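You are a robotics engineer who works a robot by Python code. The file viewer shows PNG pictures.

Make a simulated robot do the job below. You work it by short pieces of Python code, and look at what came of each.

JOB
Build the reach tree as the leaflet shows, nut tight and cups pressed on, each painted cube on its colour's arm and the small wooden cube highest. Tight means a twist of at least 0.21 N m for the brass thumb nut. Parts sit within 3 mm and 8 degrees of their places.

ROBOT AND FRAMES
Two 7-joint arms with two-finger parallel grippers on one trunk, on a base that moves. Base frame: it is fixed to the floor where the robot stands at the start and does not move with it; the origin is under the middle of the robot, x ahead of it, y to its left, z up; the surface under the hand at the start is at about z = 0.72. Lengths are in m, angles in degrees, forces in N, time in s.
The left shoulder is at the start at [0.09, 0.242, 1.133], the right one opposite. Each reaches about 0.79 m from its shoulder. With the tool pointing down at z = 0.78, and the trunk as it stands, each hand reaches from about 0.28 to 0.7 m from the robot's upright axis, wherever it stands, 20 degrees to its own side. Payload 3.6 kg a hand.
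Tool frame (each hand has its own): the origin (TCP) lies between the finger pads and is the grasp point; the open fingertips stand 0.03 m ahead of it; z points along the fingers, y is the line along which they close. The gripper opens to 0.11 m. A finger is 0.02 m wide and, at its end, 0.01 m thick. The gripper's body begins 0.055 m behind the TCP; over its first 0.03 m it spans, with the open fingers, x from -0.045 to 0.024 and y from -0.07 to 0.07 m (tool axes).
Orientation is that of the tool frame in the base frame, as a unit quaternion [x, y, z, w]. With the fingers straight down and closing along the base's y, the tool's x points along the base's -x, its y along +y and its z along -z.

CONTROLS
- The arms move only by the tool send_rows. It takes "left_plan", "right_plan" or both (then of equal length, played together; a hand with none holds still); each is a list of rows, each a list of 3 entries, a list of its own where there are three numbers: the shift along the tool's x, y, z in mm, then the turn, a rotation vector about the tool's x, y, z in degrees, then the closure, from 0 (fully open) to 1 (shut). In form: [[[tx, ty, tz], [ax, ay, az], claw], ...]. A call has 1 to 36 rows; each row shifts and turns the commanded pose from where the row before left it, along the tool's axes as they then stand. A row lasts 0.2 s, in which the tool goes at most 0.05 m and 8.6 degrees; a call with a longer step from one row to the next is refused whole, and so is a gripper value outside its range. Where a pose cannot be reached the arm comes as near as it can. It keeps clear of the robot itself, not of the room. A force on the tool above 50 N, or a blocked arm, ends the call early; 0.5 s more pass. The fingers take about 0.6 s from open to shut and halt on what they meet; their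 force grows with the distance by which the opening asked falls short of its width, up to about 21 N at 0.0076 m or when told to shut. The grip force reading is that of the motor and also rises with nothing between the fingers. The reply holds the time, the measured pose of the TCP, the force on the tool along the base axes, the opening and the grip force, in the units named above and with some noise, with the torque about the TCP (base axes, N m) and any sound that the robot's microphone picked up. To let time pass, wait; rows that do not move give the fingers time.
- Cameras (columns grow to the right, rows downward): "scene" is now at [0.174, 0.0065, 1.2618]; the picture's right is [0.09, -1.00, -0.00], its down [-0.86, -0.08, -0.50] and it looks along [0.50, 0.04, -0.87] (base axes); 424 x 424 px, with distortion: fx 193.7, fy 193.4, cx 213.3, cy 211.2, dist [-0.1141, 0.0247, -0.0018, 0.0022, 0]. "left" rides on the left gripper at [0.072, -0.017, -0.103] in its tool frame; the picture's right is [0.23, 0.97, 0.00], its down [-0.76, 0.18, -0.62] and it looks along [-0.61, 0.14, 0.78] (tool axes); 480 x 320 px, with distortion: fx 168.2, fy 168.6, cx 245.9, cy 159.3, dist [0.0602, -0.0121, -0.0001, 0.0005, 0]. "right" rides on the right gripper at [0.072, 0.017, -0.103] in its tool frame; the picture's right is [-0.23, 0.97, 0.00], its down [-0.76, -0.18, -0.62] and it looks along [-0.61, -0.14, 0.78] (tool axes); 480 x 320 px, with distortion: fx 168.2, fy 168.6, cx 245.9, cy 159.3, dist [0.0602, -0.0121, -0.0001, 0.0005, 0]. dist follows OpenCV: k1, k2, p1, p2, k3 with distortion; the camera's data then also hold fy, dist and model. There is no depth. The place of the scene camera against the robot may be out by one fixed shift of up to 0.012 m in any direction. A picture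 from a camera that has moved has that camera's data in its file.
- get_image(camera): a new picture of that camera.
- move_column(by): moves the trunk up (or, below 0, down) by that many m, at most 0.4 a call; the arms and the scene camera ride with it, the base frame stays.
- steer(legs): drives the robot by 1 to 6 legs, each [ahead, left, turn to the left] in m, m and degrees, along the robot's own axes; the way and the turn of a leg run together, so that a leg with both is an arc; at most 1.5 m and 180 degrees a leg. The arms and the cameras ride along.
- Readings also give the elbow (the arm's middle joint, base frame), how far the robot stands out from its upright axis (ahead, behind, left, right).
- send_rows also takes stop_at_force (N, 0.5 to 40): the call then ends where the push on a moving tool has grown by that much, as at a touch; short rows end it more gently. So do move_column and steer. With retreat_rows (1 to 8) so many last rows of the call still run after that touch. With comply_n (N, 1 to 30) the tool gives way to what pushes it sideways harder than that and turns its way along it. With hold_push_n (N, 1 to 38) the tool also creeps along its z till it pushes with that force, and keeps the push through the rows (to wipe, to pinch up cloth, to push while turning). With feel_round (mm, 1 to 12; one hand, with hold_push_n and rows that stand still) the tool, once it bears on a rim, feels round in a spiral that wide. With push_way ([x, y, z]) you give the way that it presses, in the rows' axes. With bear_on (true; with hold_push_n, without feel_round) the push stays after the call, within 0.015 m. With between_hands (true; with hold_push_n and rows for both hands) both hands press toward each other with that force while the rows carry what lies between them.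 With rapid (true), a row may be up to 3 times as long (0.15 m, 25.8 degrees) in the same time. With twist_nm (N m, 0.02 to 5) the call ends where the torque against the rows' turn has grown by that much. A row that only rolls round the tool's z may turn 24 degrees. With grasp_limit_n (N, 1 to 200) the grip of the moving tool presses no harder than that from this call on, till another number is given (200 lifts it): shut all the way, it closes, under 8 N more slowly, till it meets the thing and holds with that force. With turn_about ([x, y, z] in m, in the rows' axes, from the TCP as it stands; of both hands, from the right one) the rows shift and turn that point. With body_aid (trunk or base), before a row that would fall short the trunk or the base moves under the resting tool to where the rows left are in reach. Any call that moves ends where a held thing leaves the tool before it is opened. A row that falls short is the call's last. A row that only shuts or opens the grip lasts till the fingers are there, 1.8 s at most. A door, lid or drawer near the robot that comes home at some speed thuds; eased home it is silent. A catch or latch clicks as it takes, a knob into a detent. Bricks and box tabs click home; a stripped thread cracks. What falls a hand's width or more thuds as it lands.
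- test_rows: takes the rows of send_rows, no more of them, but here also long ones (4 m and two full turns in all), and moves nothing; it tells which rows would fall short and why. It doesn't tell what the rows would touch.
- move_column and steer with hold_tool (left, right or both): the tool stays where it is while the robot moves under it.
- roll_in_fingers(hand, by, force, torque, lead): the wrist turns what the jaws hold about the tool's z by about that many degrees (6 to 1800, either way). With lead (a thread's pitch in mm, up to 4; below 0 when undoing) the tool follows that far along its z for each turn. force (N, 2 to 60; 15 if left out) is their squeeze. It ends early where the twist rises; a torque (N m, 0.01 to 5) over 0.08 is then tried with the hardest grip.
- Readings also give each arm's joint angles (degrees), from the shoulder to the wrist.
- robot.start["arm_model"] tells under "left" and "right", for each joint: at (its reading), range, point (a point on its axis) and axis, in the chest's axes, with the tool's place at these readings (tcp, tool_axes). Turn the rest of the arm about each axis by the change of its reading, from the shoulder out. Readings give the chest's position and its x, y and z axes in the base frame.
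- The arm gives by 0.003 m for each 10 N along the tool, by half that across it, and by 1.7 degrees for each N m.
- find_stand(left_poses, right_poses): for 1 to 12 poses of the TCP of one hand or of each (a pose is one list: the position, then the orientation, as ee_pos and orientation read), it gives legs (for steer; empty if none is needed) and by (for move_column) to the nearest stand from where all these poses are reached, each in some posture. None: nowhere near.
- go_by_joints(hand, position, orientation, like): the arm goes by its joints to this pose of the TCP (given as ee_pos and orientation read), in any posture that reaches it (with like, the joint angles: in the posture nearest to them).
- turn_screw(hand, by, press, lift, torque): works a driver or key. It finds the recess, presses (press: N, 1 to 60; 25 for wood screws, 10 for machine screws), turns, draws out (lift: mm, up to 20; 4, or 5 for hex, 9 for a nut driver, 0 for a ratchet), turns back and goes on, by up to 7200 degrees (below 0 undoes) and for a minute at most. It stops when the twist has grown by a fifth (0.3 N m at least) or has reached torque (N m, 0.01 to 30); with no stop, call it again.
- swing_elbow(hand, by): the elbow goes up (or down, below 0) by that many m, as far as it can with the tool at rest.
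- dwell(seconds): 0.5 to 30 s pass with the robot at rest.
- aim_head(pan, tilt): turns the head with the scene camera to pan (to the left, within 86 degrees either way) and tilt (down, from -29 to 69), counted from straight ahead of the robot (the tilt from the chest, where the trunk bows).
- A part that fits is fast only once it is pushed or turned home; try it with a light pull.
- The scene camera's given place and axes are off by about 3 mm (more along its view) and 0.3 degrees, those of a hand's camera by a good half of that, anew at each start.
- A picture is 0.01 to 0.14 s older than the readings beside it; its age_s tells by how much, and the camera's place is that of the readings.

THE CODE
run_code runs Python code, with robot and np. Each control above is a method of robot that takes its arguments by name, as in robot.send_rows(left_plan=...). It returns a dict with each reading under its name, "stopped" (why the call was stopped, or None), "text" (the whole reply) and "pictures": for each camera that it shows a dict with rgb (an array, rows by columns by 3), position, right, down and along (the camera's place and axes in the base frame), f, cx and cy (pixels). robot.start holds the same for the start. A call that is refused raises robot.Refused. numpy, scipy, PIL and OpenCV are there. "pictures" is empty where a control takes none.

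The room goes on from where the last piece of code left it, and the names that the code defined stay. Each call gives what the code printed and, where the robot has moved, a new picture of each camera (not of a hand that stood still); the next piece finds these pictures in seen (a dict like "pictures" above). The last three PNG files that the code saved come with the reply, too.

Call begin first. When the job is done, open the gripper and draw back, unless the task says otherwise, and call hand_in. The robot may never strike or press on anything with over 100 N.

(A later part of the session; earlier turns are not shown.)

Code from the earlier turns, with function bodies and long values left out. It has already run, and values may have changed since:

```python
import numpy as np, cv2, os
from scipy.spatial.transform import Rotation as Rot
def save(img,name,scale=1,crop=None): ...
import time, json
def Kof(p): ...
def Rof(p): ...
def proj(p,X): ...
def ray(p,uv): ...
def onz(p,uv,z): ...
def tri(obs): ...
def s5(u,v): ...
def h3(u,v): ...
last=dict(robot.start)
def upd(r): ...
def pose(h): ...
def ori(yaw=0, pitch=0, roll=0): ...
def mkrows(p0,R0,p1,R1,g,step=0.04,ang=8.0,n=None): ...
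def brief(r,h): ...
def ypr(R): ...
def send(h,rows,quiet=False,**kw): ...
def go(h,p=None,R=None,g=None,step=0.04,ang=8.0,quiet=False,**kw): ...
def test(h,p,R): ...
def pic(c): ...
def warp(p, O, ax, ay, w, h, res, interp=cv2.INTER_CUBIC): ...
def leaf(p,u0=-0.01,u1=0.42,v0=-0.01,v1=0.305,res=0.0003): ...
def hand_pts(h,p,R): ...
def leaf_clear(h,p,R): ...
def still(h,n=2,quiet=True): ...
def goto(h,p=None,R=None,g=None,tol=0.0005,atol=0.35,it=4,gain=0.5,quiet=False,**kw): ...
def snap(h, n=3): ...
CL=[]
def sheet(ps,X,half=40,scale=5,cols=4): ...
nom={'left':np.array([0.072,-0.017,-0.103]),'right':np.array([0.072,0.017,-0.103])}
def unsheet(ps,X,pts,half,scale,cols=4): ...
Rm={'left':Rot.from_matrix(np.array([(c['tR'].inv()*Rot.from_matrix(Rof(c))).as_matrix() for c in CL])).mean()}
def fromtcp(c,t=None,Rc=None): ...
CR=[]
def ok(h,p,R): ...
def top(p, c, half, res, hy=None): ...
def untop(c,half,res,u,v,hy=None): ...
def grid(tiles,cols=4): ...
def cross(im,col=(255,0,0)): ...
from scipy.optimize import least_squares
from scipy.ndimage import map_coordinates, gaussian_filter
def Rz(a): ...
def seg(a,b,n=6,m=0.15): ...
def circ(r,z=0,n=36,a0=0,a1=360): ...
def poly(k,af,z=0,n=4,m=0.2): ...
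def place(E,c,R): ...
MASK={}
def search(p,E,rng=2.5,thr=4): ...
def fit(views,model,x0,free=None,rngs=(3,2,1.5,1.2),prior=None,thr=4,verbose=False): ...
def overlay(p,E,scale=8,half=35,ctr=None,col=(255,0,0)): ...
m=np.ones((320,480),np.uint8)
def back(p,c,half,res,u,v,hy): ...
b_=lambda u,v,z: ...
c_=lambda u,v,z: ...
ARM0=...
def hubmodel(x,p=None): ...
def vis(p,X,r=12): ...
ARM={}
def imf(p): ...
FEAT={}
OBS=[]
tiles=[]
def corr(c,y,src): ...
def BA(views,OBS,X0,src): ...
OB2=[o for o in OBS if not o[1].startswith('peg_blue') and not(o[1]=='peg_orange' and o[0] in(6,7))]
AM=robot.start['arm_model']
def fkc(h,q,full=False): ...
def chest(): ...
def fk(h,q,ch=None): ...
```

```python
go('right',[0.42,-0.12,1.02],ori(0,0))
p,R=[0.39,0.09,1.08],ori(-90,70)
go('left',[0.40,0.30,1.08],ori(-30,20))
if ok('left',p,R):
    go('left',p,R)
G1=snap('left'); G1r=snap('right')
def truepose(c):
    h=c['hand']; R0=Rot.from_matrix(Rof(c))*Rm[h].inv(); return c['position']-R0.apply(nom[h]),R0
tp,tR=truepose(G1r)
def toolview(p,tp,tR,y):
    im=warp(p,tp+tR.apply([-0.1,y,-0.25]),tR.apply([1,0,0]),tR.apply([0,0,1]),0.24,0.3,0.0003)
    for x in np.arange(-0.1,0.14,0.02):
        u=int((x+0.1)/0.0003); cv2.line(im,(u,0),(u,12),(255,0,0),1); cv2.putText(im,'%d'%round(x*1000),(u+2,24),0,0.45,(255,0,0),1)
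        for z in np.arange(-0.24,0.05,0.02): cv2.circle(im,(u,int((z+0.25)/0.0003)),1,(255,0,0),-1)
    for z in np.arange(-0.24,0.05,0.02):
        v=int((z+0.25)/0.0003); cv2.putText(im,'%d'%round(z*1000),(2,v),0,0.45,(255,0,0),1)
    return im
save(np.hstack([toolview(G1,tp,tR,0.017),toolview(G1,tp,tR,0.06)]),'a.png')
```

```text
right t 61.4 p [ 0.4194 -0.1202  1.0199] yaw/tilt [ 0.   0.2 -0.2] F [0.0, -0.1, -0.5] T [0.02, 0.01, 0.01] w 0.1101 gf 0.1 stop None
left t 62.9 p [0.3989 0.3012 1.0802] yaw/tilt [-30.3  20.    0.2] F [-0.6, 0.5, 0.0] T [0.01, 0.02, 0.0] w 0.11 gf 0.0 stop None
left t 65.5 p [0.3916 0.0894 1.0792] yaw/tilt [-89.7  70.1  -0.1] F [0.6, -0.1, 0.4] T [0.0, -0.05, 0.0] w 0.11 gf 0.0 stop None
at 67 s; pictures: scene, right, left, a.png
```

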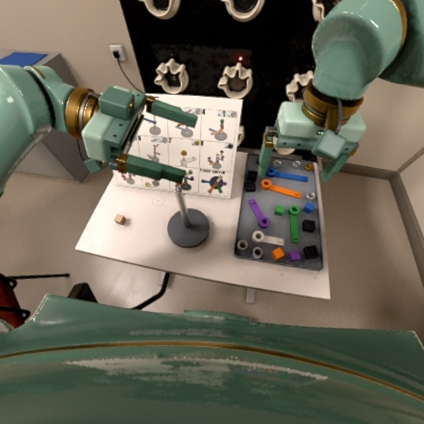

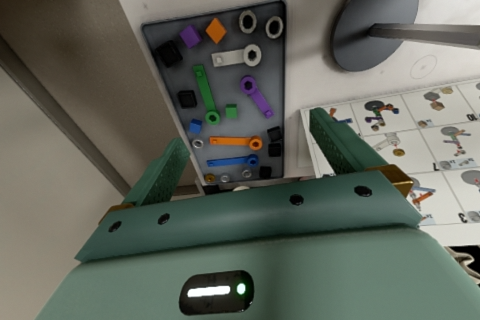

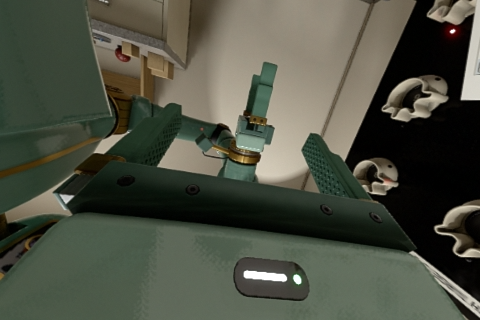

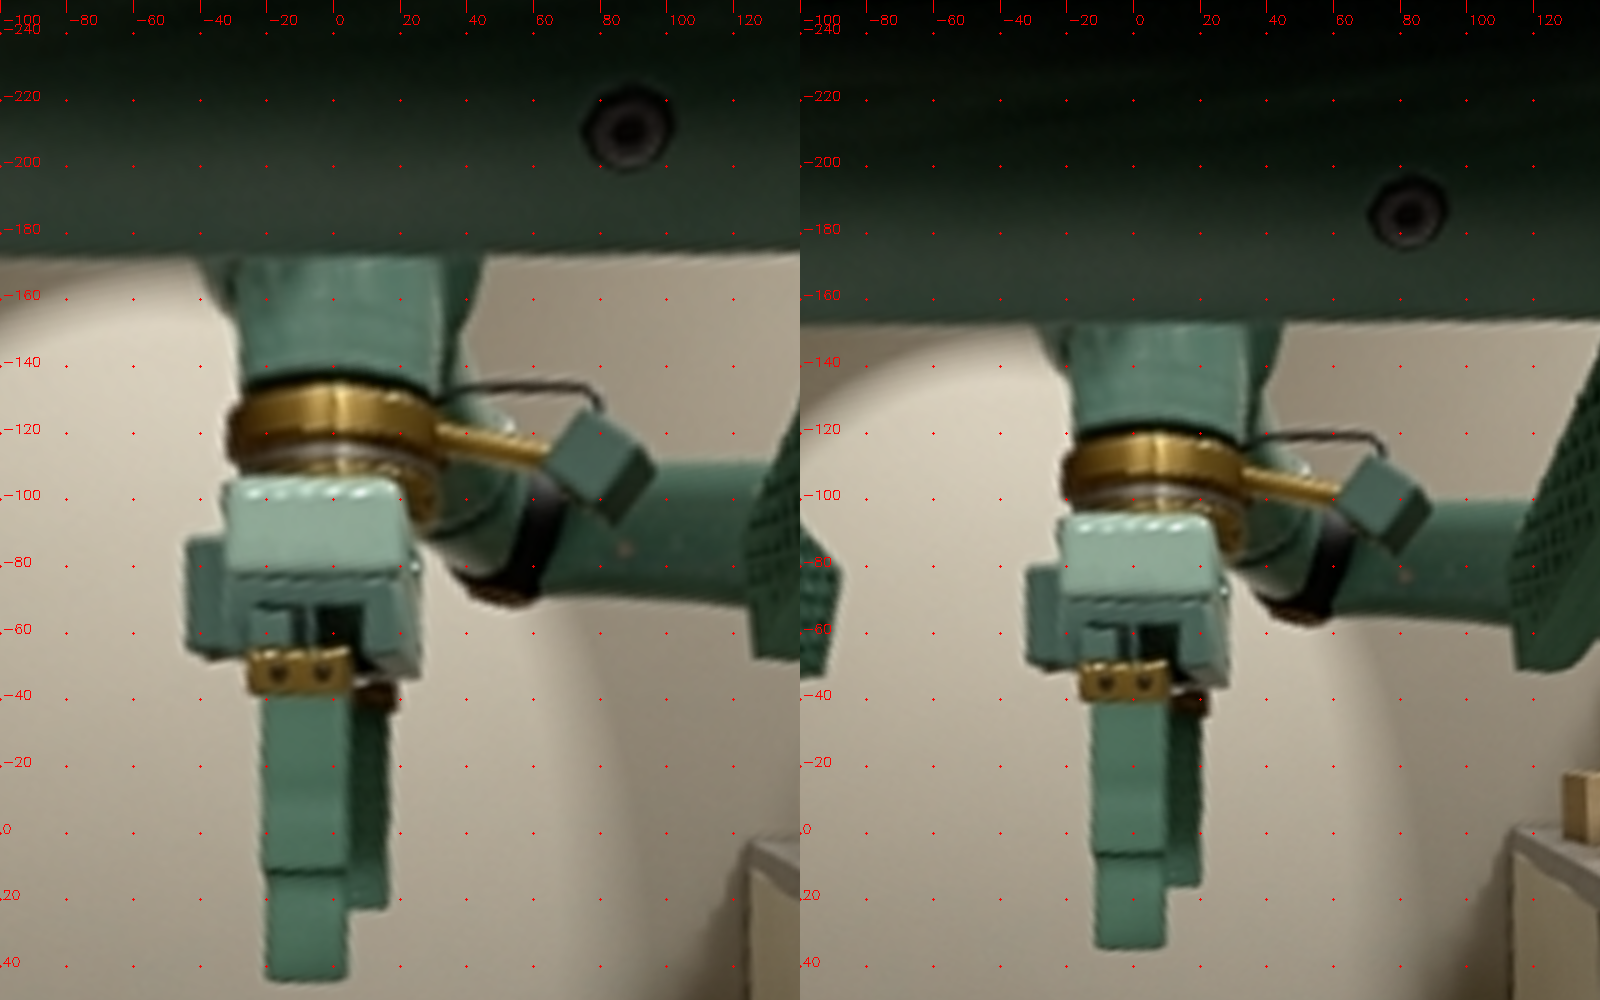

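```python
go('left',[0.40,0.30,1.08],ori(-30,20),quiet=True)
go('left',[0.38,0.42,1.02],ori(0,0))
POST=np.array([0.4126,0.1087,0.940])
go('right',[0.41,0.02,1.03],ori(0,0))
CP=[]
for yaw,pit,off in [(0,0,(0.0,0,0.035)),(0,40,(-0.0,0,0.04)),(45,45,(0,0,0.04)),(85,45,(0,0,0.04)),(20,20,(0,0,0.04)),(-45,0,(0.0,0.0,0.035)),(-90,0,(0.0,-0.0,0.035)),(-94,-30,(0,-0.04,0.04)),(-154,-30,(-0.035,-0.02,0.04)),(-180,0,(0,0,0.04)),(-90,0,(0,0,0.06)),(-34,-30,(0.035,-0.02,0.04))]:
    R=ori(yaw,pit); p=POST+off
    if leaf_clear('right',p,R)<0.03 or not ok('right',p,R): continue
    r=go('right',p,R); CP.append(snap('right')); CP[-1]['mask']=MASK['right']; print(last['right_joint angles'],last['right_elbow'])
save(sheet(CP,POST-[0,0,0.012],25,8),'a.png')
```

```text
left t 71.3 p [0.3799 0.4192 1.0208] yaw/tilt [ 0.1 -0.3  0. ] F [-0.4, -1.1, 0.5] T [0.01, -0.01, 0.03] w 0.11 gf 0.1 stop None
right t 72.6 p [0.411  0.0213 1.0292] yaw/tilt [0.1 0.1 0.1] F [-0.3, -0.3, -0.2] T [0.02, -0.02, 0.01] w 0.1101 gf 0.0 stop None
right t 73.7 p [0.4109 0.1098 0.976 ] yaw/tilt [ 0.1 -0.2  0. ] F [0.3, 0.4, 0.2] T [0.01, 0.0, 0.03] w 0.1101 gf 0.0 stop None
[105.3, -6.0, -88.9, 86.5, -121.7, 110.6, -123.3] [0.3992, -0.1776, 1.1595]
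right t 76.2 p [0.4143 0.1066 0.9802] yaw/tilt [-0.2 40.   0.2] F [0.1, -0.2, 0.1] T [-0.01, 0.03, -0.02] w 0.1101 gf 0.1 stop None
[118.9, -11.1, -102.1, 107.6, -148.3, 109.1, -93.9] [0.379, -0.1554, 1.2168]
right t 78.8 p [0.4108 0.1096 0.9827] yaw/tilt [44.9 44.7 -0. ] F [0.3, 0.3, 0.1] T [0.02, -0.02, -0.02] w 0.1101 gf 0.0 stop None
[116.6, 6.2, -105.3, 122.2, -152.2, 72.0, -110.9] [0.3942, -0.2491, 1.2104]
right t 81.3 p [0.4137 0.1092 0.9796] yaw/tilt [85.2 44.7 -0. ] F [1.2, 0.4, 0.1] T [0.0, 0.01, 0.04] w 0.1101 gf 0.1 stop None
[117.0, 15.2, -110.2, 112.9, -102.4, 30.2, -169.8] [0.3891, -0.2981, 1.2131]
right t 84.5 p [0.4123 0.1077 0.9794] yaw/tilt [19.8 20.1  0.2] F [0.9, 0.8, 0.3] T [0.01, 0.03, -0.05] w 0.1101 gf 0.0 stop None
[127.5, -5.5, -107.7, 103.4, -110.1, 75.3, -111.8] [0.3675, -0.1824, 1.2644]
right t 87.9 p [0.4127 0.1079 0.9746] yaw/tilt [-45.2  -0.1  -0.1] F [-0.3, -0.1, 0.6] T [-0.03, -0.02, 0.03] w 0.1101 gf 0.0 stop None
[119.8, -7.5, -103.9, 86.6, -96.4, 89.9, -72.3] [0.3804, -0.1743, 1.228]
right t 90.5 p [0.4127 0.1098 0.9755] yaw/tilt [-89.9   0.    0.2] F [0.1, 0.4, 0.1] T [0.0, -0.01, 0.02] w 0.1101 gf 0.0 stop None
[119.0, -7.5, -103.0, 86.6, -97.9, 91.1, -27.4] [0.3838, -0.1727, 1.2243]
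right t 92.8 p [0.4122 0.0691 0.9796] yaw/tilt [-93.8 -30.    0.5] F [-0.2, 0.2, 0.1] T [-0.02, -0.01, 0.0] w 0.1101 gf 0.0 stop None
[107.1, 18.7, -94.6, 112.5, -108.2, 65.2, -8.9] [0.3905, -0.311, 1.1671]
right t 95.7 p [0.3765 0.0882 0.9786] yaw/tilt [-154.   -29.6   -0.2] F [1.1, -0.3, 0.6] T [-0.02, 0.0, -0.04] w 0.1101 gf 0.2 stop None
[113.4, 1.0, -96.6, 119.7, -141.8, 96.4, 67.6] [0.3955, -0.2167, 1.2014]
right t 98.1 p [0.4114 0.1082 0.9818] yaw/tilt [179.8  -0.1  -0. ] F [-0.8, -0.3, -0.1] T [0.03, 0.0, 0.0] w 0.1101 gf 0.1 stop None
[108.4, -5.7, -91.2, 87.0, -117.1, 107.4, 58.3] [0.393, -0.1799, 1.1711]
right t 101.8 p [0.4142 0.1089 0.9988] yaw/tilt [-89.7   0.2  -0.1] F [0.2, -0.4, -0.1] T [-0.05, 0.01, -0.03] w 0.1101 gf 0.0 stop None
[116.9, -6.3, -96.5, 85.5, -104.7, 100.5, -31.0] [0.3878, -0.1784, 1.2152]
right t 104.9 p [0.4501 0.0894 0.9791] yaw/tilt [-33.6 -29.9   0.2] F [0.1, -0.6, 0.8] T [0.03, 0.01, 0.0] w 0.1101 gf 0.1 stop None
[103.7, 2.4, -91.3, 72.8, -88.6, 99.1, -108.3] [0.4003, -0.2273, 1.1465]
at 106 s; pictures: scene, right, left, a.png
```

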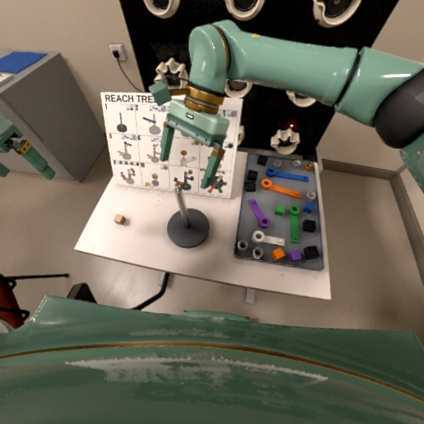

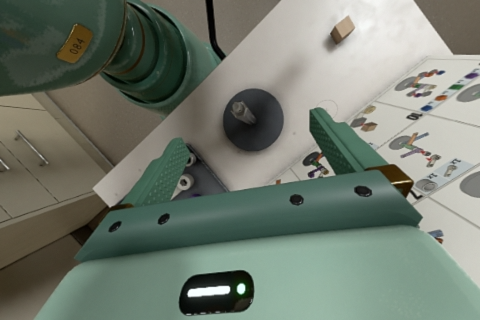

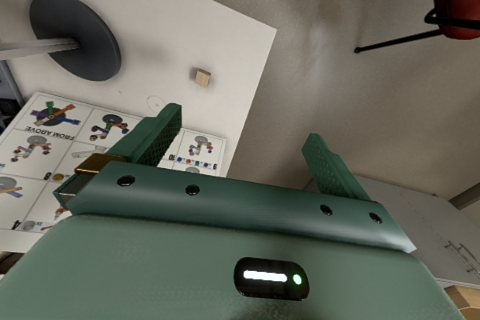

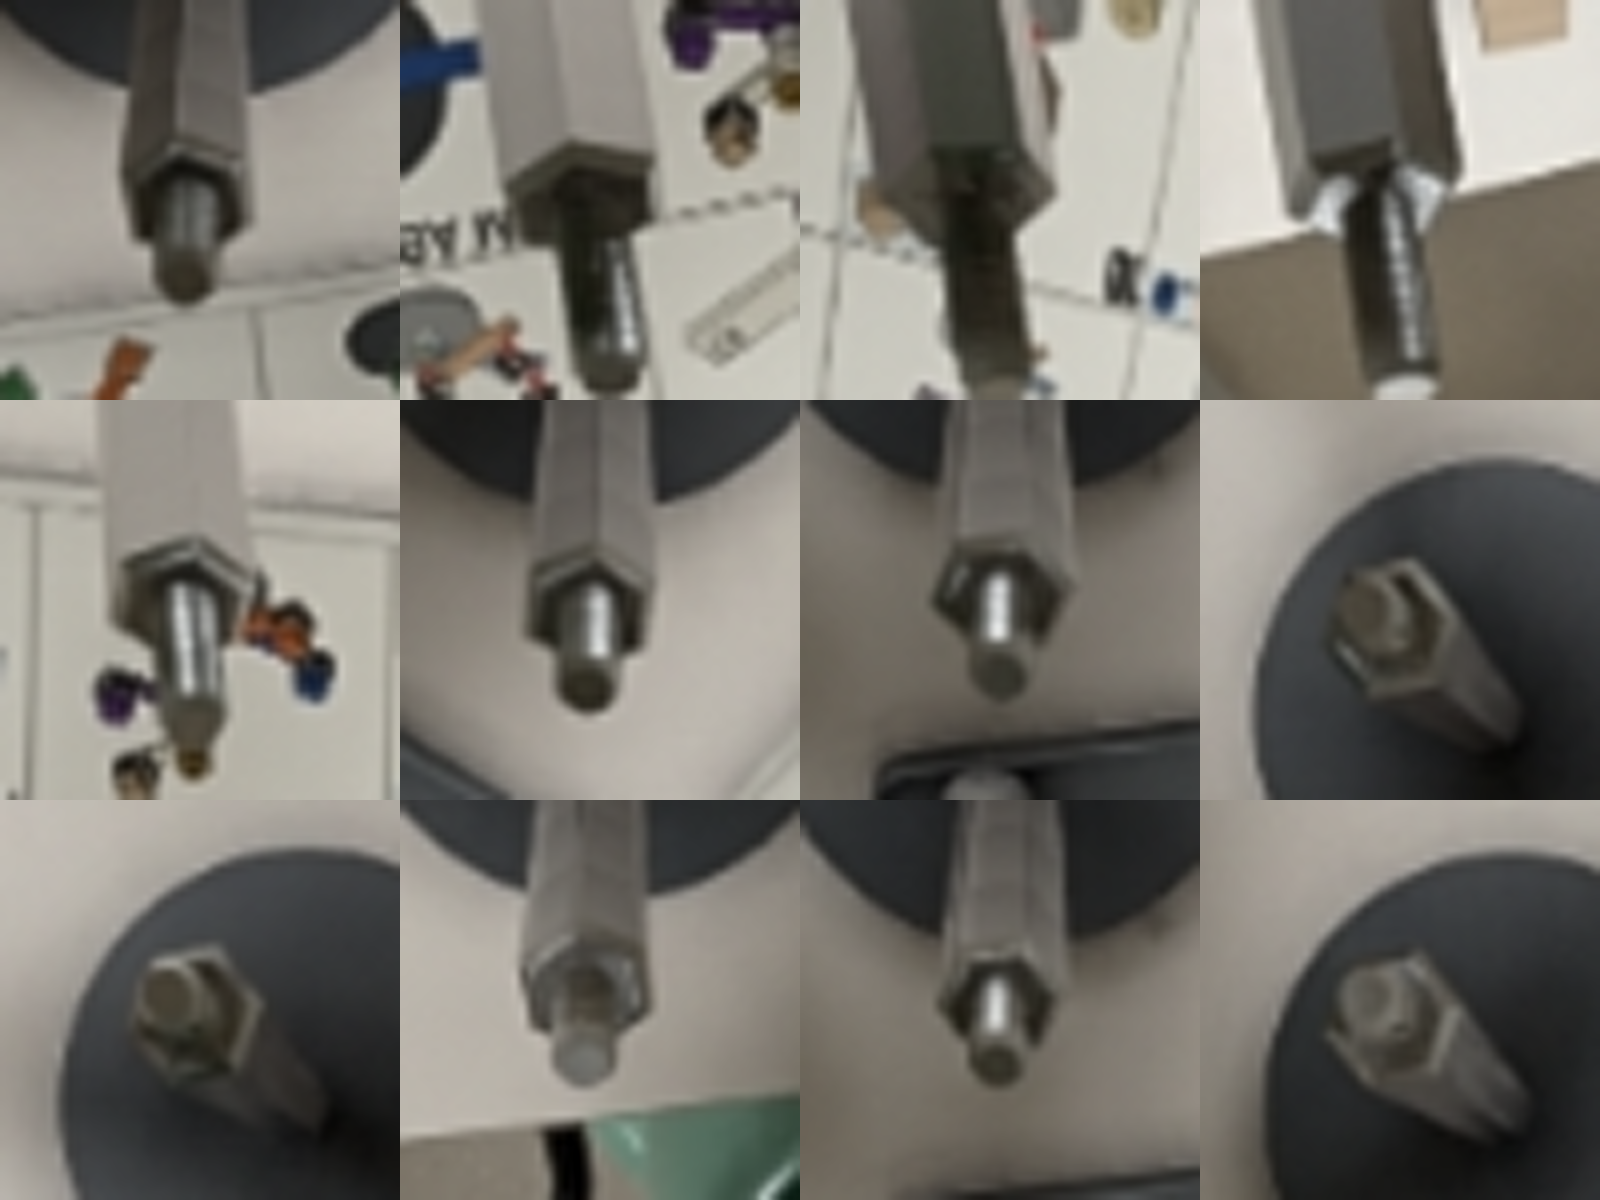

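```python
def stand_edges(s,cam,zlo=0.76,zhi=None,disc=True,stud=True):
    x,y,zd,rd,zt,yaw,af,zh,rs,zs=s; c=np.array([x,y,0]); v=cam-c; E=[]
    if disc:
        C=circ(rd,0,48); side=(C[:,:2]@v[:2]/rd>rd); C[:,2]=np.where(side,zt,zd); E.append(place(C,c,0))
    r=af/2/np.cos(np.pi/6)
    for i in range(6):
        a=np.radians(yaw+30+60*i); P=np.array([r*np.cos(a),r*np.sin(a),0])
        vi=[np.array([np.cos(a+d),np.sin(a+d)])@(v-P)[:2]>0 for d in(-np.pi/6,np.pi/6)]
        e=seg(c+P+[0,0,zlo],c+P+[0,0,(zh-0.004) if zhi is None else zhi],14,0)
        if not any(vi): e[:,2]+=50
        E.append(e)
    if stud:
        n=np.array([-v[1],v[0],0]); n/=np.linalg.norm(n)
        for sg in(-1,1):
            e=seg(c+sg*rs*n+[0,0,zs-0.009],c+sg*rs*n+[0,0,zs-0.003],4,0)
            if np.linalg.norm(v[:2])<0.05: e[:,2]+=50
            E.append(e)
    return np.vstack(E)
def proj(p,X):
    X=np.atleast_2d(np.array(X,float)); M=np.stack([p['right'],p['down'],p['along']],1); Xc=(X-p['position'])@M
    bad=(Xc[:,2]<0.01)|(Xc[:,0]**2+Xc[:,1]**2>4.5*Xc[:,2]**2); zz=np.where(bad,1,Xc[:,2])
    x=np.where(bad,0,Xc[:,0])/zz; y=np.where(bad,0,Xc[:,1])/zz; k1,k2,p1,p2,k3=p['dist']
    r2=x*x+y*y; rad=1+k1*r2+k2*r2**2+k3*r2**3
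    xd=x*rad+2*p1*x*y+p2*(r2+2*x*x); yd=y*rad+p1*(r2+2*y*y)+2*p2*x*y
    uv=np.stack([p['f']*xd+p['cx'],p['fy']*yd+p['cy']],1); uv[bad]=-500
    return uv
from scipy.ndimage import spline_filter
def imf(p):
    if p.get('imf_id')!=id(p['rgb']) or 'imf' not in p:
        a=gaussian_filter(p['rgb'].astype(float),(0.4,0.4,0)); p['imf']=[spline_filter(a[...,c],3,mode='nearest') for c in range(3)]; p['imf_id']=id(p['rgb'])
    return p['imf']
def search(p,E,rng=2.5,thr=4):
    uv=proj(p,E[:,:3]); t=proj(p,E[:,:3]+1e-4*E[:,3:])-uv; t/=np.linalg.norm(t,axis=1,keepdims=True)+1e-12; n=np.c_[-t[:,1],t[:,0]]
    s=np.arange(-rng-0.5,rng+0.51,0.125); im=imf(p); acc=0
    for dt in(-0.7,0,0.7):
        Q=uv[:,None]+s[None,:,None]*n[:,None]+dt*t[:,None]
        acc=acc+np.stack([map_coordinates(im[c],[Q[...,1],Q[...,0]],order=3,mode='nearest',prefilter=False) for c in range(3)],-1)/3
    g=np.linalg.norm(acc[:,8:]-acc[:,:-8],axis=-1); ss=s[4:-4]
    pk=np.zeros_like(g,bool); pk[:,1:-1]=(g[:,1:-1]>=g[:,:-2])&(g[:,1:-1]>g[:,2:])
    k=np.argmax(g*pk*(1-0.5*(ss/rng)**2),1); ii=np.arange(len(k)); gm=g[ii,k]
    H,W=im[0].shape
    good=pk[ii,k]&(gm>thr)&(uv[:,0]>3)&(uv[:,0]<W-4)&(uv[:,1]>3)&(uv[:,1]<H-4)
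    if p.get('mask') is not None:
        good&=p['mask'][np.clip(uv[:,1].round().astype(int),0,H-1),np.clip(uv[:,0].round().astype(int),0,W-1)]
    return uv+ss[k][:,None]*n,n,good,gm
for c in CR+CL+CP: c.pop('imf',None); imf(c)
MNT={'left':np.zeros(6),'right':np.array([2.39,2.74,3.38,0.1,-0.28,0.21])}
def cc(c,src='cam'): 
    imf(c); q=corr(c,MNT[c['hand']],src); return q
s0=[0.4126,0.1087,0.734,0.07,0.722,86,0.016,0.922,0.004,0.940]
save(grid([overlay(cc(c),stand_edges(s0,c['position']),4,60,ctr=POST-[0,0,0.08]) for c in (CP[0],CP[1],CP[6],CP[7],CL[0],CL[2])],3),'a.png')
```

```text
at 106 s; pictures: a.png
```

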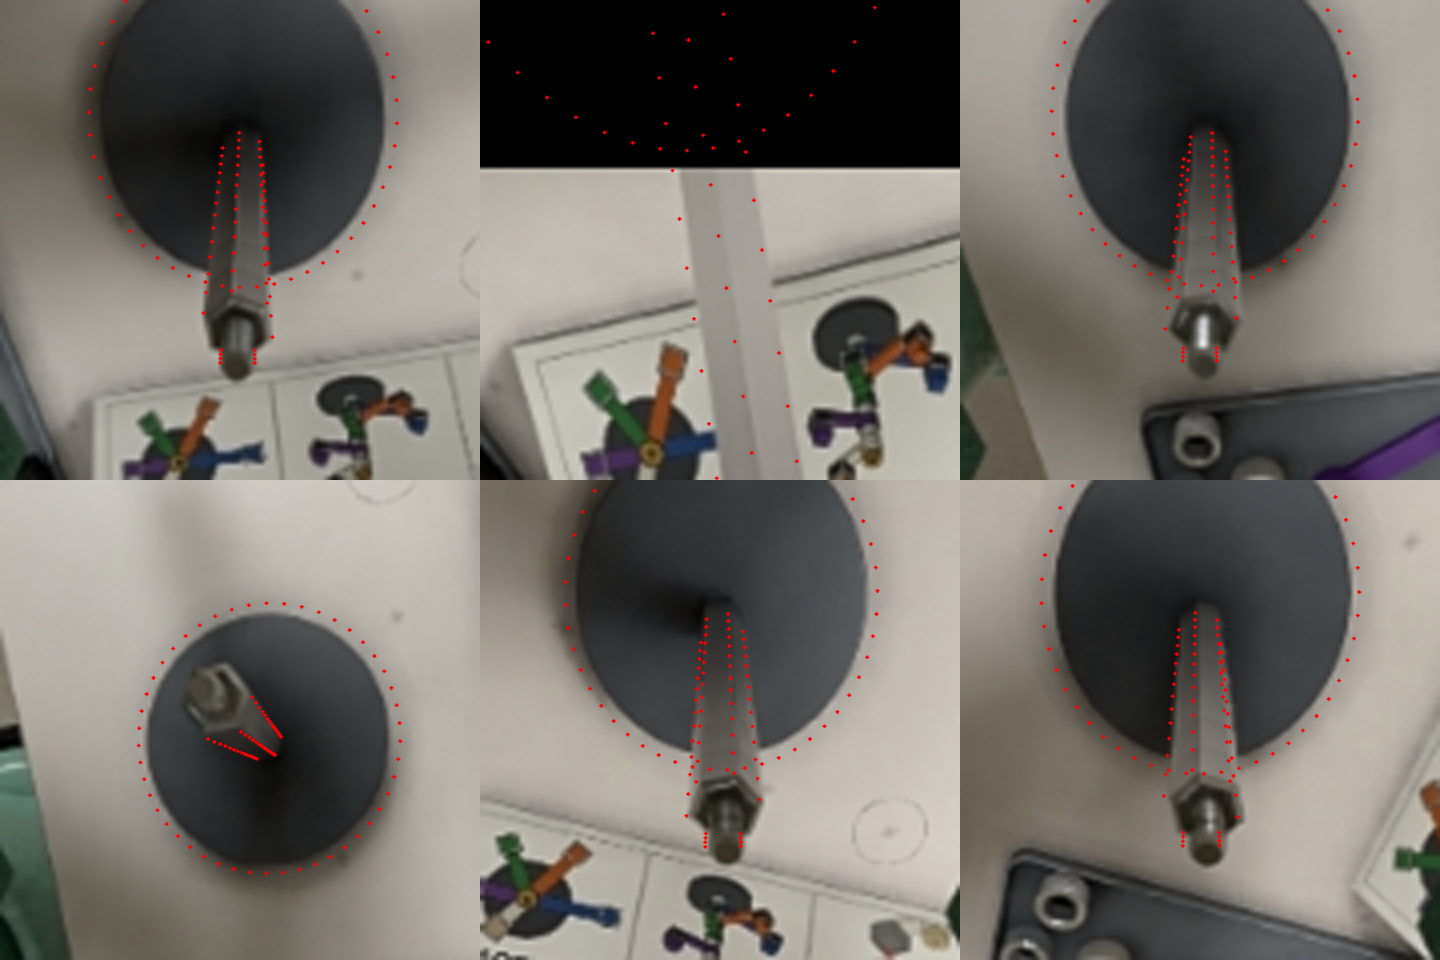

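```python
names=list(ARM0)
def jointfit(views,x0,edgefn,src='cam',rngs=(2.5,1.5,1.2),free=None,pw=1.0):
    x=np.array(x0,float); free=np.arange(len(x)) if free is None else np.array(free)
    def cam(c,x): return corr(c,x[:6] if c['hand']=='left' else x[6:12],src)
    for rng in rngs:
        obs=[]
        for c in views:
            q=cam(c,x); obs.append(search(q,edgefn(x[12:],c),rng,5))
        def res(y,split=False):
            z=x.copy(); z[free]=y; out=[]
            for c,(q,n,g,gm) in zip(views,obs):
                out.append(np.clip(((proj(cam(c,z),edgefn(z[12:],c)[:,:3])-q)*n).sum(1)[g],-5,5))
            if split: return out
            return np.concatenate(out+[pw*z[:12]/np.tile([2,2,2,.2,.2,.2],2)*0.5])
        s=least_squares(res,x[free],loss='cauchy',f_scale=0.3,x_scale='jac',max_nfev=15); x[free]=s.x
    print(src,'med',np.median(np.abs(s.fun)),[round(float(np.median(np.abs(o))),2) for o in res(s.x,True)])
    return x
for c in CR+CP+CL:
    c['hubs']=[i for i,k in enumerate(names) if vis(c,ARM[k][:3]) and np.linalg.norm(c['position']-ARM[k][:3])<0.42 and not (c['hand']=='left')]
    c['stand']=any(c is d for d in CP+CL)
def edgefn(s,c):
    E=[]
    if c['stand']: E.append(stand_edges(s[:10],c['position']))
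    for i in c['hubs']: E.append(hubmodel([s[13+3*i],s[14+3*i],s[10],s[15+3*i],s[11],s[12]]))
    return np.vstack(E)
y,Xs=BA(CR,OB2,{k:v[0] for k,v in FEAT.items()},'cam')
s0=[0.4126,0.1087,0.734,0.065,0.722,86,0.015,0.922,0.004,0.940,0.7438,0.0169,0.0163]+[v for k in names for v in (*Xs['hub_'+k][:2],ARM[k][3])]
x0=np.r_[MNT['left'],MNT['right'],s0]
free=[i for i in range(len(x0)) if i not in(12+7,12+9)]
t0=time.time()
xj=jointfit(CR+CP+CL,x0,edgefn,free=free); print(time.time()-t0)
print(xj[:6],xj[6:12]); print(xj[12:25]); print(xj[25:].reshape(-1,3))
```

```text
cam mount [ 2.3885  2.7394  3.3841  0.1007 -0.2784  0.2106] rms 0.1925374611055483 med 0.10094033609188813
[[0.1, 0.1], [0.0, 0.0], [0.2, -0.1], [0.0, 0.2], [-0.1, -0.1], [0.0, -0.0], [-0.3, -0.1], [0.1, 0.3]]
cam med 0.24797093390994512 [0.08, 0.08, 0.19, 0.3, 0.33, 0.2, 0.08, 0.27, 0.28, 0.65, 0.52, 0.27, 0.19, 0.17, 0.32, 0.43, 0.07, 0.57, 0.33, 0.33, 0.3, 0.69, 0.19, 0.18, 0.33, 0.18, 0.32, 0.44, 0.25]
60.76328992843628
[-3.0418  0.6905 -0.9235 -0.0168  0.078   0.3485] [ 1.7013  2.9426  2.3546  0.2096 -0.1707  0.0761]
[ 0.4132  0.1086  0.7366  0.0648  0.723  83.6979  0.0161  0.922   0.0042  0.94    0.7436  0.0169  0.0167]
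[[   0.6551   -0.1551  -95.4611]
 [   0.5966   -0.1351 -103.5343]
 [   0.5002   -0.2216  175.3443]
 [   0.448    -0.1224   22.7979]
 [   0.3982   -0.103   -95.8997]]
at 106 s; pictures: none, as the robot has not moved
```

```python
xj=jointfit(CR+CP+CL,xj,edgefn,free=free,rngs=(2,1.5)); print(xj[:6],xj[6:12]); print(xj[12:25])
MNT['left']=xj[:6].copy(); MNT['right']=xj[6:12].copy(); ST=xj[12:22].copy()
for c in CP+CL[:8]:
    q=cc(c); x,e,g=fit([q],lambda s,p:stand_edges(s,p['position']),ST,[0,1],rngs=(2,1.5))
    print(c['hand'],np.round(ypr(c['tR'])),np.round((x[:2]-ST[:2])*1000,1),round(e,2),'tcp-cam',np.round((c['tp']-truepose(c)[0])*1000,1))
save(grid([overlay(cc(c),stand_edges(ST,c['position']),5,36,ctr=POST-[0,0,0.03]) for c in (CP[0],CP[1],CP[2],CP[3],CP[6],CP[7],CP[9],CP[11],CL[0],CL[2],CL[3],CL[5])],4),'a.png')
```

```text
cam med 0.25000114528805417 [0.13, 0.13, 0.13, 0.25, 0.37, 0.25, 0.12, 0.25, 0.25, 0.75, 0.5, 0.25, 0.25, 0.13, 0.25, 0.37, 0.12, 0.63, 0.38, 0.37, 0.25, 0.75, 0.25, 0.25, 0.37, 0.13, 0.38, 0.5, 0.25]
[-3.0389  0.6911 -0.9076 -0.0165  0.0784  0.3472] [ 1.7028  2.9435  2.3528  0.2094 -0.1704  0.0765]
[ 0.4132  0.1086  0.7366  0.0648  0.723  83.7553  0.0161  0.922   0.0042  0.94    0.7436  0.0169  0.0167]
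right [ 0. -0.  0.] [-0.5  0. ] 0.25 tcp-cam [ 1.   0.1 -0.2]
right [-0. 40.  0.] [3.3 0.2] 0.15 tcp-cam [ 0.6 -0.8 -2. ]
right [45. 45.  0.] [2.9 1.6] 0.13 tcp-cam [ 0.2  1.1 -0.6]
right [85. 45. -0.] [0.8 3.5] 0.13 tcp-cam [-0.3  0.5 -0.8]
right [20. 20.  0.] [-0.2  0.2] 0.18 tcp-cam [ 1.2  0.3 -1.7]
right [-45.  -0.   0.] [ 0.1 -0.2] 0.13 tcp-cam [ 0.2 -1.2 -2. ]
right [-90.  -0.   0.] [ 0.6 -0. ] 0.18 tcp-cam [-0.5 -1.3 -1. ]
right [-94. -30.   0.] [-0.6 -0.4] 0.13 tcp-cam [ 0.3  0.  -0.9]
right [-154.  -30.   -0.] [ 0.  -0.1] 0.13 tcp-cam [-0.4  0.8 -1.7]
right [180.  -0.  -0.] [1.2 0.6] 0.23 tcp-cam [-2.7  0.3  0.1]
right [-90.   0.   0.] [ 0.4 -0.6] 0.2 tcp-cam [-2.   0.4 -0.7]
right [-34. -30.   0.] [-1.1  0.5] 0.15 tcp-cam [ 1.5  0.1 -1. ]
left [-0. -0.  0.] [-0.4  0.1] 0.22 tcp-cam [ 2.   0.2 -1.6]
left [-45.   0.   0.] [-0.4 -1.2] 0.19 tcp-cam [-0.3  1.5  0.9]
left [-90.   0.  -0.] [ 0.4 -0. ] 0.13 tcp-cam [-1.4 -1.2  0.2]
left [-90.  25.  -0.] [-0.1  0. ] 0.18 tcp-cam [-0.3  0.2 -0.4]
left [-40.  30.  -0.] [ 0.5 -0.7] 0.13 tcp-cam [-0.5  0.1 -0. ]
left [-0. 25.  0.] [ 0.1 -0. ] 0.14 tcp-cam [ 0.4  0.5 -0.2]
left [45. -0. -0.] [-0.7  0.6] 0.2 tcp-cam [ 1.3 -1.   0.1]
left [ 45. -20.   0.] [0.9 1.2] 0.24 tcp-cam [-0.6 -0.5  0.7]
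at 106 s; pictures: a.png
```

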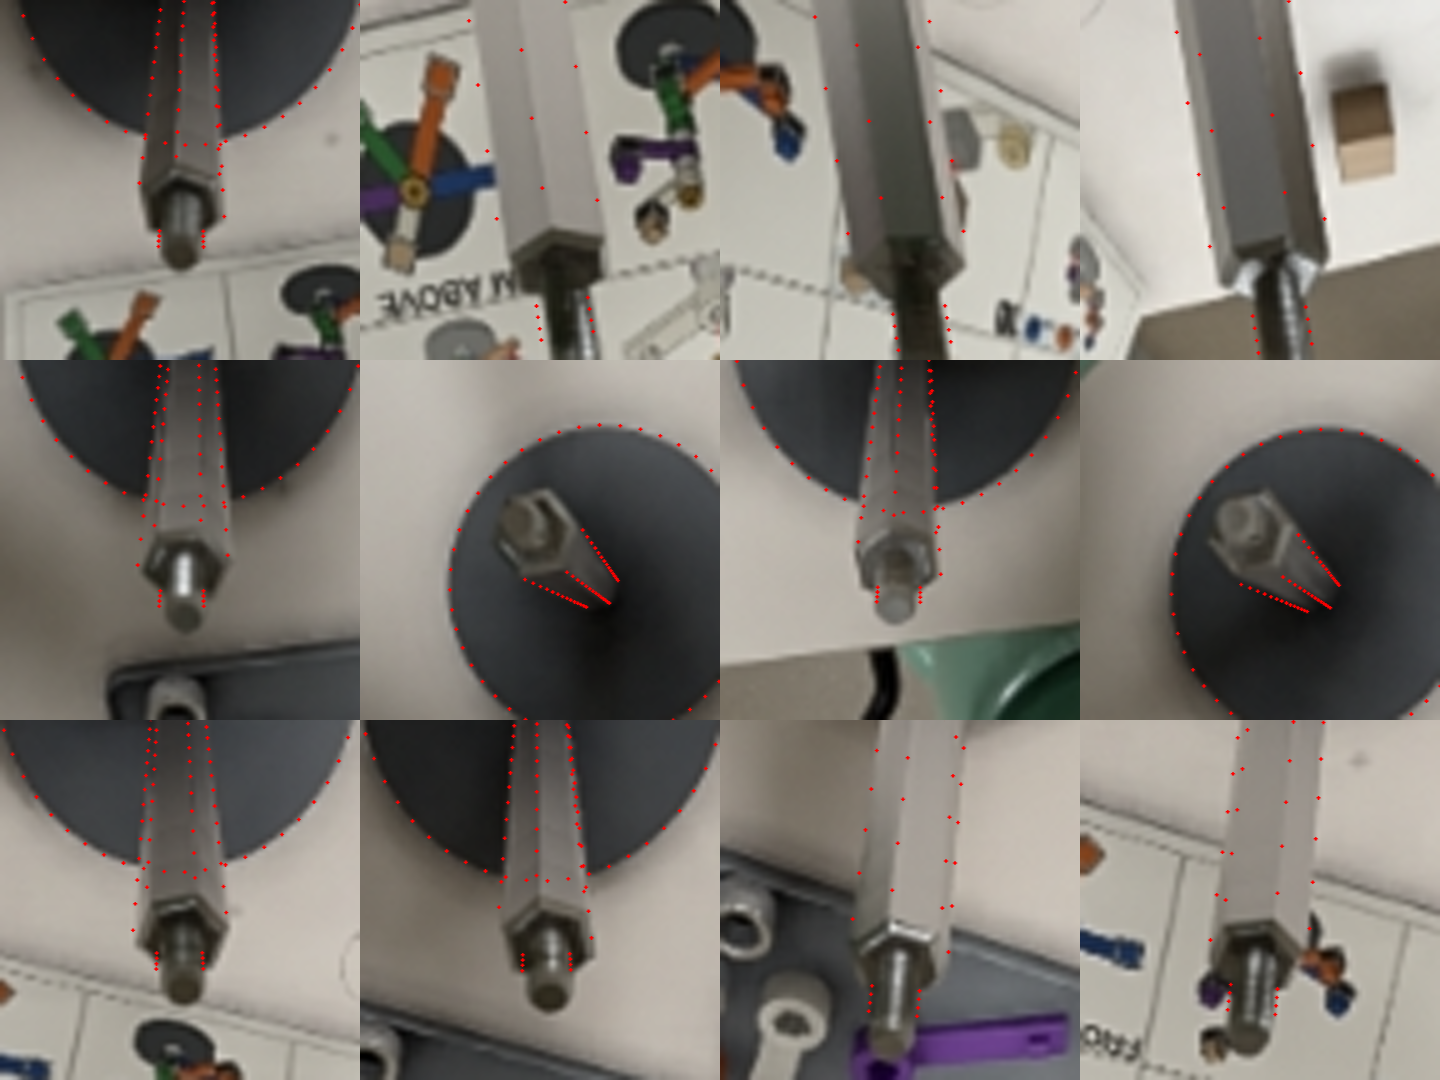

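```python
def gn(res,x,free,steps,iters=5,fs=0.3,nprior=0):
    x=x.copy()
    for it in range(iters):
        r=res(x); J=np.zeros((len(r),len(free)))
        for j,i in enumerate(free):
            z=x.copy(); z[i]+=steps[i]; J[:,j]=res(z)-r
        bad=(np.abs(J)>1.0).any(1)|(np.abs(r)>8)
        w=1/(1+(r/fs)**2); w[bad]=0
        if nprior: w[-nprior:]=1
        A=J.T@(J*w[:,None]); d=-np.linalg.solve(A+1e-9*np.eye(len(free)),J.T@(w*r))
        x[free]+=d*np.array(steps)[free]
    r=res(x); return x,r,np.sqrt(np.diag(np.linalg.inv(A+1e-9*np.eye(len(free)))))*np.array(steps)[free]*0.2
def stepsfor(x,ang): return np.array([1e-3 if i in ang else 1e-6 for i in range(len(x))])*10
def fit(views,model,x0,free=None,rngs=(3,2,1.5,1.2),thr=4,ang=None,prior=None):
    x=np.array(x0,float); free=list(range(len(x))) if free is None else list(free)
    ang=[i for i in range(len(x)) if abs(x[i])>2] if ang is None else ang
    for rng in rngs:
        obs=[search(p,model(x,p),rng,thr) for p in views]
        def res(z): return np.concatenate([(((proj(p,model(z,p)[:,:3])-q)*n).sum(1))[g] for p,(q,n,g,gm) in zip(views,obs)]+([] if prior is None else [prior(z)]))
        if sum(o[2].sum() for o in obs)<len(free)+2: return x,9,0
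        x,r,sd=gn(res,x,free,stepsfor(x,ang),4,max(0.3,rng/4),0 if prior is None else len(prior(x)))
    return x,float(np.median(np.abs(r))),float(np.mean(np.concatenate([o[2] for o in obs])))
def jointfit(views,x0,edgefn,src='cam',rngs=(2.5,1.5,1.2),free=None,pw=1.0):
    x=np.array(x0,float)
    steps=np.array([0.01]*3+[0.002]*3+[0.01]*3+[0.002]*3+[0.01 if abs(v)>2 else 1e-5 for v in x[12:]])
    def cam(c,x): return corr(c,x[:6] if c['hand']=='left' else x[6:12],src)
    for rng in rngs:
        obs=[search(cam(c,x),edgefn(x[12:],c),rng,5) for c in views]
        def res(z,split=False):
            out=[((proj(cam(c,z),edgefn(z[12:],c)[:,:3])-q)*n).sum(1)[g] for c,(q,n,g,gm) in zip(views,obs)]
            return out if split else np.concatenate(out+[pw*z[:12]/np.tile([2,2,2,.2,.2,.2],2)*0.5])
        x,r,sd=gn(res,x,free,steps,4,max(0.3,rng/4),12)
    print(src,'med',np.median(np.abs(r)),[round(float(np.median(np.abs(o))),2) for o in res(x,True)])
    return x
x0=xj.copy(); x0[12+6]=0.015; x0[12+8]=0.004
XJ={}
for src in('cam','tcp'):
    XJ[src]=x=jointfit(CR+CP+CL,x0,edgefn,src,free=free); print(x[:6],x[6:12]); print(x[12:25]); print(x[25:])
```

```text
cam med 0.2667992638884968 [0.08, 0.14, 0.19, 0.3, 0.34, 0.2, 0.1, 0.28, 0.29, 0.62, 0.53, 0.22, 0.19, 0.17, 0.31, 0.43, 0.08, 0.6, 0.4, 0.33, 0.29, 0.67, 0.21, 0.22, 0.39, 0.17, 0.34, 0.44, 0.22]
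[-2.576   0.5865 -0.8916 -0.0332  0.0086  0.3063] [ 1.5316  2.841   2.2601  0.1891 -0.1354  0.0792]
[ 0.4132  0.1086  0.7364  0.0649  0.723  83.8172  0.0161  0.922   0.0042  0.94    0.7436  0.0169  0.0167]
[   0.6551   -0.1552  -95.0083    0.5966   -0.1351 -103.5728    0.5002   -0.2216  175.4166    0.448    -0.1224   24.3771    0.3983   -0.103   -95.8418]
tcp med 0.2640273279024852 [0.59, 0.18, 0.37, 0.66, 0.11, 0.73, 0.12, 0.18, 0.21, 0.47, 0.11, 0.18, 0.18, 0.29, 0.48, 0.17, 0.13, 0.28, 0.38, 0.15, 0.42, 0.25, 0.67, 0.34, 0.31, 0.09, 0.59, 0.19, 0.2]
[-1.6763  0.3385 -0.2367 -0.1609 -0.0733  0.2957] [0.999  2.743  1.1203 0.1054 0.1173 0.1104]
[ 0.4128  0.1091  0.7361  0.0649  0.7239 84.5322  0.016   0.922   0.0039  0.94    0.7429  0.0169  0.0166]
[   0.6557   -0.154  -100.6902    0.5963   -0.1341 -104.913     0.4997   -0.2207  176.2157    0.4475   -0.1217   24.5718    0.3975   -0.1021  -96.6424]
at 106 s; pictures: none, as the robot has not moved
```

```python
def corr(c,y,src):
    h=c['hand']
    R1=Rot.from_matrix(Rof(c))*Rm[h].inv(); p1=c['position']-R1.apply(nom[h])
    a={'cam':1.0,'tcp':0.0,'mix':0.5}.get(src,src)
    R0=c['tR']*Rot.from_rotvec(a*(c['tR'].inv()*R1).as_rotvec()); p0=c['tp']+a*(p1-c['tp'])
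    q=dict(c); q['position']=p0+R0.apply(nom[h]+y[:3]*1e-3); q['p0']=p0; q['R0']=R0
    q['right'],q['down'],q['along']=(R0*Rot.from_rotvec(np.radians(y[3:6]))*Rm[h]).as_matrix().T
    return q
XJ['mix']=x=jointfit(CR+CP+CL,XJ['cam'],edgefn,'mix',free=free); print(x[:6],x[6:12]); print(x[12:25]); print(x[25:])
EXP=[snap('right',1)]
for d in [(1,0,0)]*4+[(0,1,0)]*4+[(-1,0,0)]*4+[(0,-1,0)]*4:
    p0,R0=pose('right'); send('right',[[R0.inv().apply(d).tolist(),[0,0,0],0.0]],True); EXP.append(snap('right',1))
u,v=np.round(proj(EXP[0],POST-[0,0,0.008])[0]).astype(int)
def g32(c): return cv2.cvtColor(c['rgb'],cv2.COLOR_RGB2GRAY).astype(np.float32)
def shift(a,b,u,v,hw):
    W=np.array([[1,0,u-hw],[0,1,v-hw]],np.float32); T=g32(a)[v-hw:v+hw,u-hw:u+hw]
    res=cv2.matchTemplate(g32(b)[v-hw-8:v+hw+8,u-hw-8:u+hw+8],T,cv2.TM_CCOEFF_NORMED); dy,dx=np.unravel_index(res.argmax(),res.shape); W[:,2]+=(dx-8,dy-8)
    _,W=cv2.findTransformECC(T,g32(b),W,cv2.MOTION_TRANSLATION,(3,50,1e-5),None,1); return W[:,2]-(u-hw,v-hw)
Xp=POST-[0,0,0.008]
for c in EXP:
    s=shift(EXP[0],c,u,v,9)
    pr={k:proj(corr(c,np.zeros(6),k),Xp)[0]-proj(corr(EXP[0],np.zeros(6),k),Xp)[0] for k in('cam','tcp')}
    print(np.round((c['tp']-EXP[0]['tp'])*1000,1),np.round((truepose(c)[0]-truepose(EXP[0])[0])*1000,1),'img',np.round(s,2),'cam',np.round(pr['cam'],2),'tcp',np.round(pr['tcp'],2))
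```

```text
mix med 0.19318886910631494 [0.31, 0.17, 0.15, 0.18, 0.18, 0.31, 0.08, 0.21, 0.18, 0.32, 0.43, 0.2, 0.17, 0.2, 0.45, 0.17, 0.17, 0.3, 0.19, 0.18, 0.33, 0.29, 0.22, 0.21, 0.29, 0.17, 0.2, 0.29, 0.18]
[-1.667   0.2817 -0.3362 -0.131  -0.0556  0.229 ] [ 1.5041  2.6904  1.6173  0.1213 -0.0533  0.0822]
[ 0.4129  0.1088  0.7358  0.0649  0.723  84.1185  0.016   0.922   0.004   0.94    0.7432  0.0169  0.0167]
[   0.6557   -0.1544  -95.2096    0.5968   -0.1345 -104.7024    0.5001   -0.221   176.2672    0.4478   -0.122    23.6295    0.398    -0.1025  -95.6525]
[0. 0. 0.] [0. 0. 0.] img [0. 0.] cam [0. 0.] tcp [0. 0.]
[-1.  -0.4 -1.3] [ 0.6  0.2 -0.6] img [-0.57 -0.41] cam [-0.62 -0.37] tcp [0.79 0.23]
[-0.5 -0.2 -0.8] [1.6 0.2 0.3] img [-0.96 -0.29] cam [-1.23 -1.01] tcp [0.37 0.09]
[ 1.2 -0.8 -0.6] [ 3.3 -0.9  0.5] img [-0.96 -1.41] cam [-1.82 -3.1 ] tcp [-0.4 -1.6]
[ 2.4 -1.7 -0.7] [ 6.2 -1.3 -0.7] img [-1.55 -2.66] cam [-3.63 -5.62] tcp [-0.65 -3.2 ]
[ 2.5  0.  -0.3] [ 4.7 -0.2 -0.6] img [-2.44 -1.7 ] cam [-3.34 -3.75] tcp [-1.84 -1.89]
[ 2.2  0.8 -1.8] [ 4.7  1.7 -1.6] img [-2.77 -1.07] cam [-4.82 -2.38] tcp [-2.44 -1.3 ]
[ 2.7  1.  -1.3] [ 5.1  1.8 -1.1] img [-3.34 -0.64] cam [-5.19 -2.52] tcp [-2.85 -1.44]
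[ 2.6  2.6 -0.5] [ 3.2  2.3 -0.7] img [-3.55  0.33] cam [-4.1  -0.71] tcp [-3.74 -0.  ]
[-0.5  2.8 -2. ] [ 2.1  3.3 -0.7] img [-3.54  2.11] cam [-3.91  0.91] tcp [-1.92  2.21]
[0.5 2.9 0. ] [ 0.8  3.1 -0.4] img [-2.59  2.08] cam [-2.82  1.66] tcp [-2.36  1.84]
[-0.5  2.8 -0.4] [0.9 3.  0.1] img [-2.3   2.93] cam [-2.64  1.58] tcp [-1.65  2.44]
[-2.2  2.5 -0.1] [-1.8  3.3 -0.9] img [-1.46  3.52] cam [-1.04  3.68] tcp [-0.18  3.5 ]
[-1.4  3.4 -0.2] [ 0.8  1.9 -1. ] img [-1.22  2.66] cam [-2.11  0.59] tcp [-1.39  3.58]
[-2.   1.  -0.5] [-0.4  1.   1.1] img [-0.33  1.64] cam [-0.16  1.26] tcp [0.65 2.16]
[-2.6  0.  -0.1] [-0.6 -0.3  0.8] img [0.39 1.17] cam [0.69 0.25] tcp [1.84 1.89]
[-2.3 -0.2  0.5] [ 0.3 -1.  -0.5] img [0.61 0.14] cam [ 0.47 -1.06] tcp [1.85 1.61]
at 119 s; pictures: scene
```

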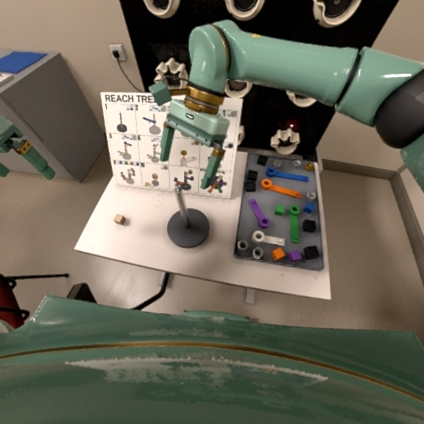

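```python
x=XJ['mix']; MNT['left']=x[:6].copy(); MNT['right']=x[6:12].copy(); ST=x[12:22].copy()
for i,k in enumerate(names): ARM[k]=np.array([x[25+3*i],x[26+3*i],x[22],x[27+3*i],0.017,0.0167])
def cc(c,src='mix'):
    imf(c); q=corr(c,MNT[c['hand']],src)
    if 'cp' in c and src=='mix':   # blend in the commanded pose
        h=c['hand']; y=MNT[h]
        R0=q['R0']*Rot.from_rotvec((q['R0'].inv()*c['cR']).as_rotvec()/3); p0=q['p0']+(c['cp']-q['p0'])/3
        q['p0'],q['R0']=p0,R0; q['position']=p0+R0.apply(nom[h]+y[:3]*1e-3)
        q['right'],q['down'],q['along']=(R0*Rot.from_rotvec(np.radians(y[3:6]))*Rm[h]).as_matrix().T
    return q
VR=[cc(c) for c in CR]
def ringmodel(x,p=None): return place(np.vstack([circ(x[3],0,28),circ(x[4],0,20)]),x[:3],0)
a0=lambda u,v,z: onz(VR[0],((u+.5)/4-.5+60,(v+.5)/4-.5),z)[0]
a3=lambda u,v,z: onz(VR[3],((u+.5)/4-.5+60,(v+.5)/4-.5),z)[0]
a2=lambda u,v,z: onz(VR[2],((u+.5)/4-.5+60,(v+.5)/4-.5),z)[0]
SP=[a0(1001,355,.741),a0(874,334,.741),a3(350,222,.741),a3(772,541,.741),a3(611,588,.741)]
tiles=[]
for i,s in enumerate(SP):
    vs=[c for c in VR if vis(c,s,9)]
    x,e,g=fit(vs,ringmodel,[*s,0.015,0.010],rngs=(2,1.5,1.2)); print(i,len(vs),x,e,g); SP[i]=x
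    vs.sort(key=lambda c:np.linalg.norm(c['position']-x[:3]))
    tiles+=[overlay(c,ringmodel(x),6,22) for c in (vs*4)[:4]]
save(grid(tiles,4),'a.png')
```

```text
0 2 [ 0.3671 -0.0581  0.743   0.0145  0.0097] 0.1635297263827414 1.0
1 2 [ 0.3495 -0.1014  0.7432  0.0143  0.0098] 0.19475996376942595 1.0
2 6 [ 0.5626 -0.2872  0.7391  0.0145  0.0096] 0.20640020538320192 0.9791666666666666
3 2 [ 0.7005 -0.1835  0.7401  0.0144  0.0095] 0.1944803606673945 1.0
4 2 [ 0.7089 -0.2575  0.7378  0.0148  0.0091] 0.2339253347138609 0.9895833333333334
at 119 s; pictures: a.png
```

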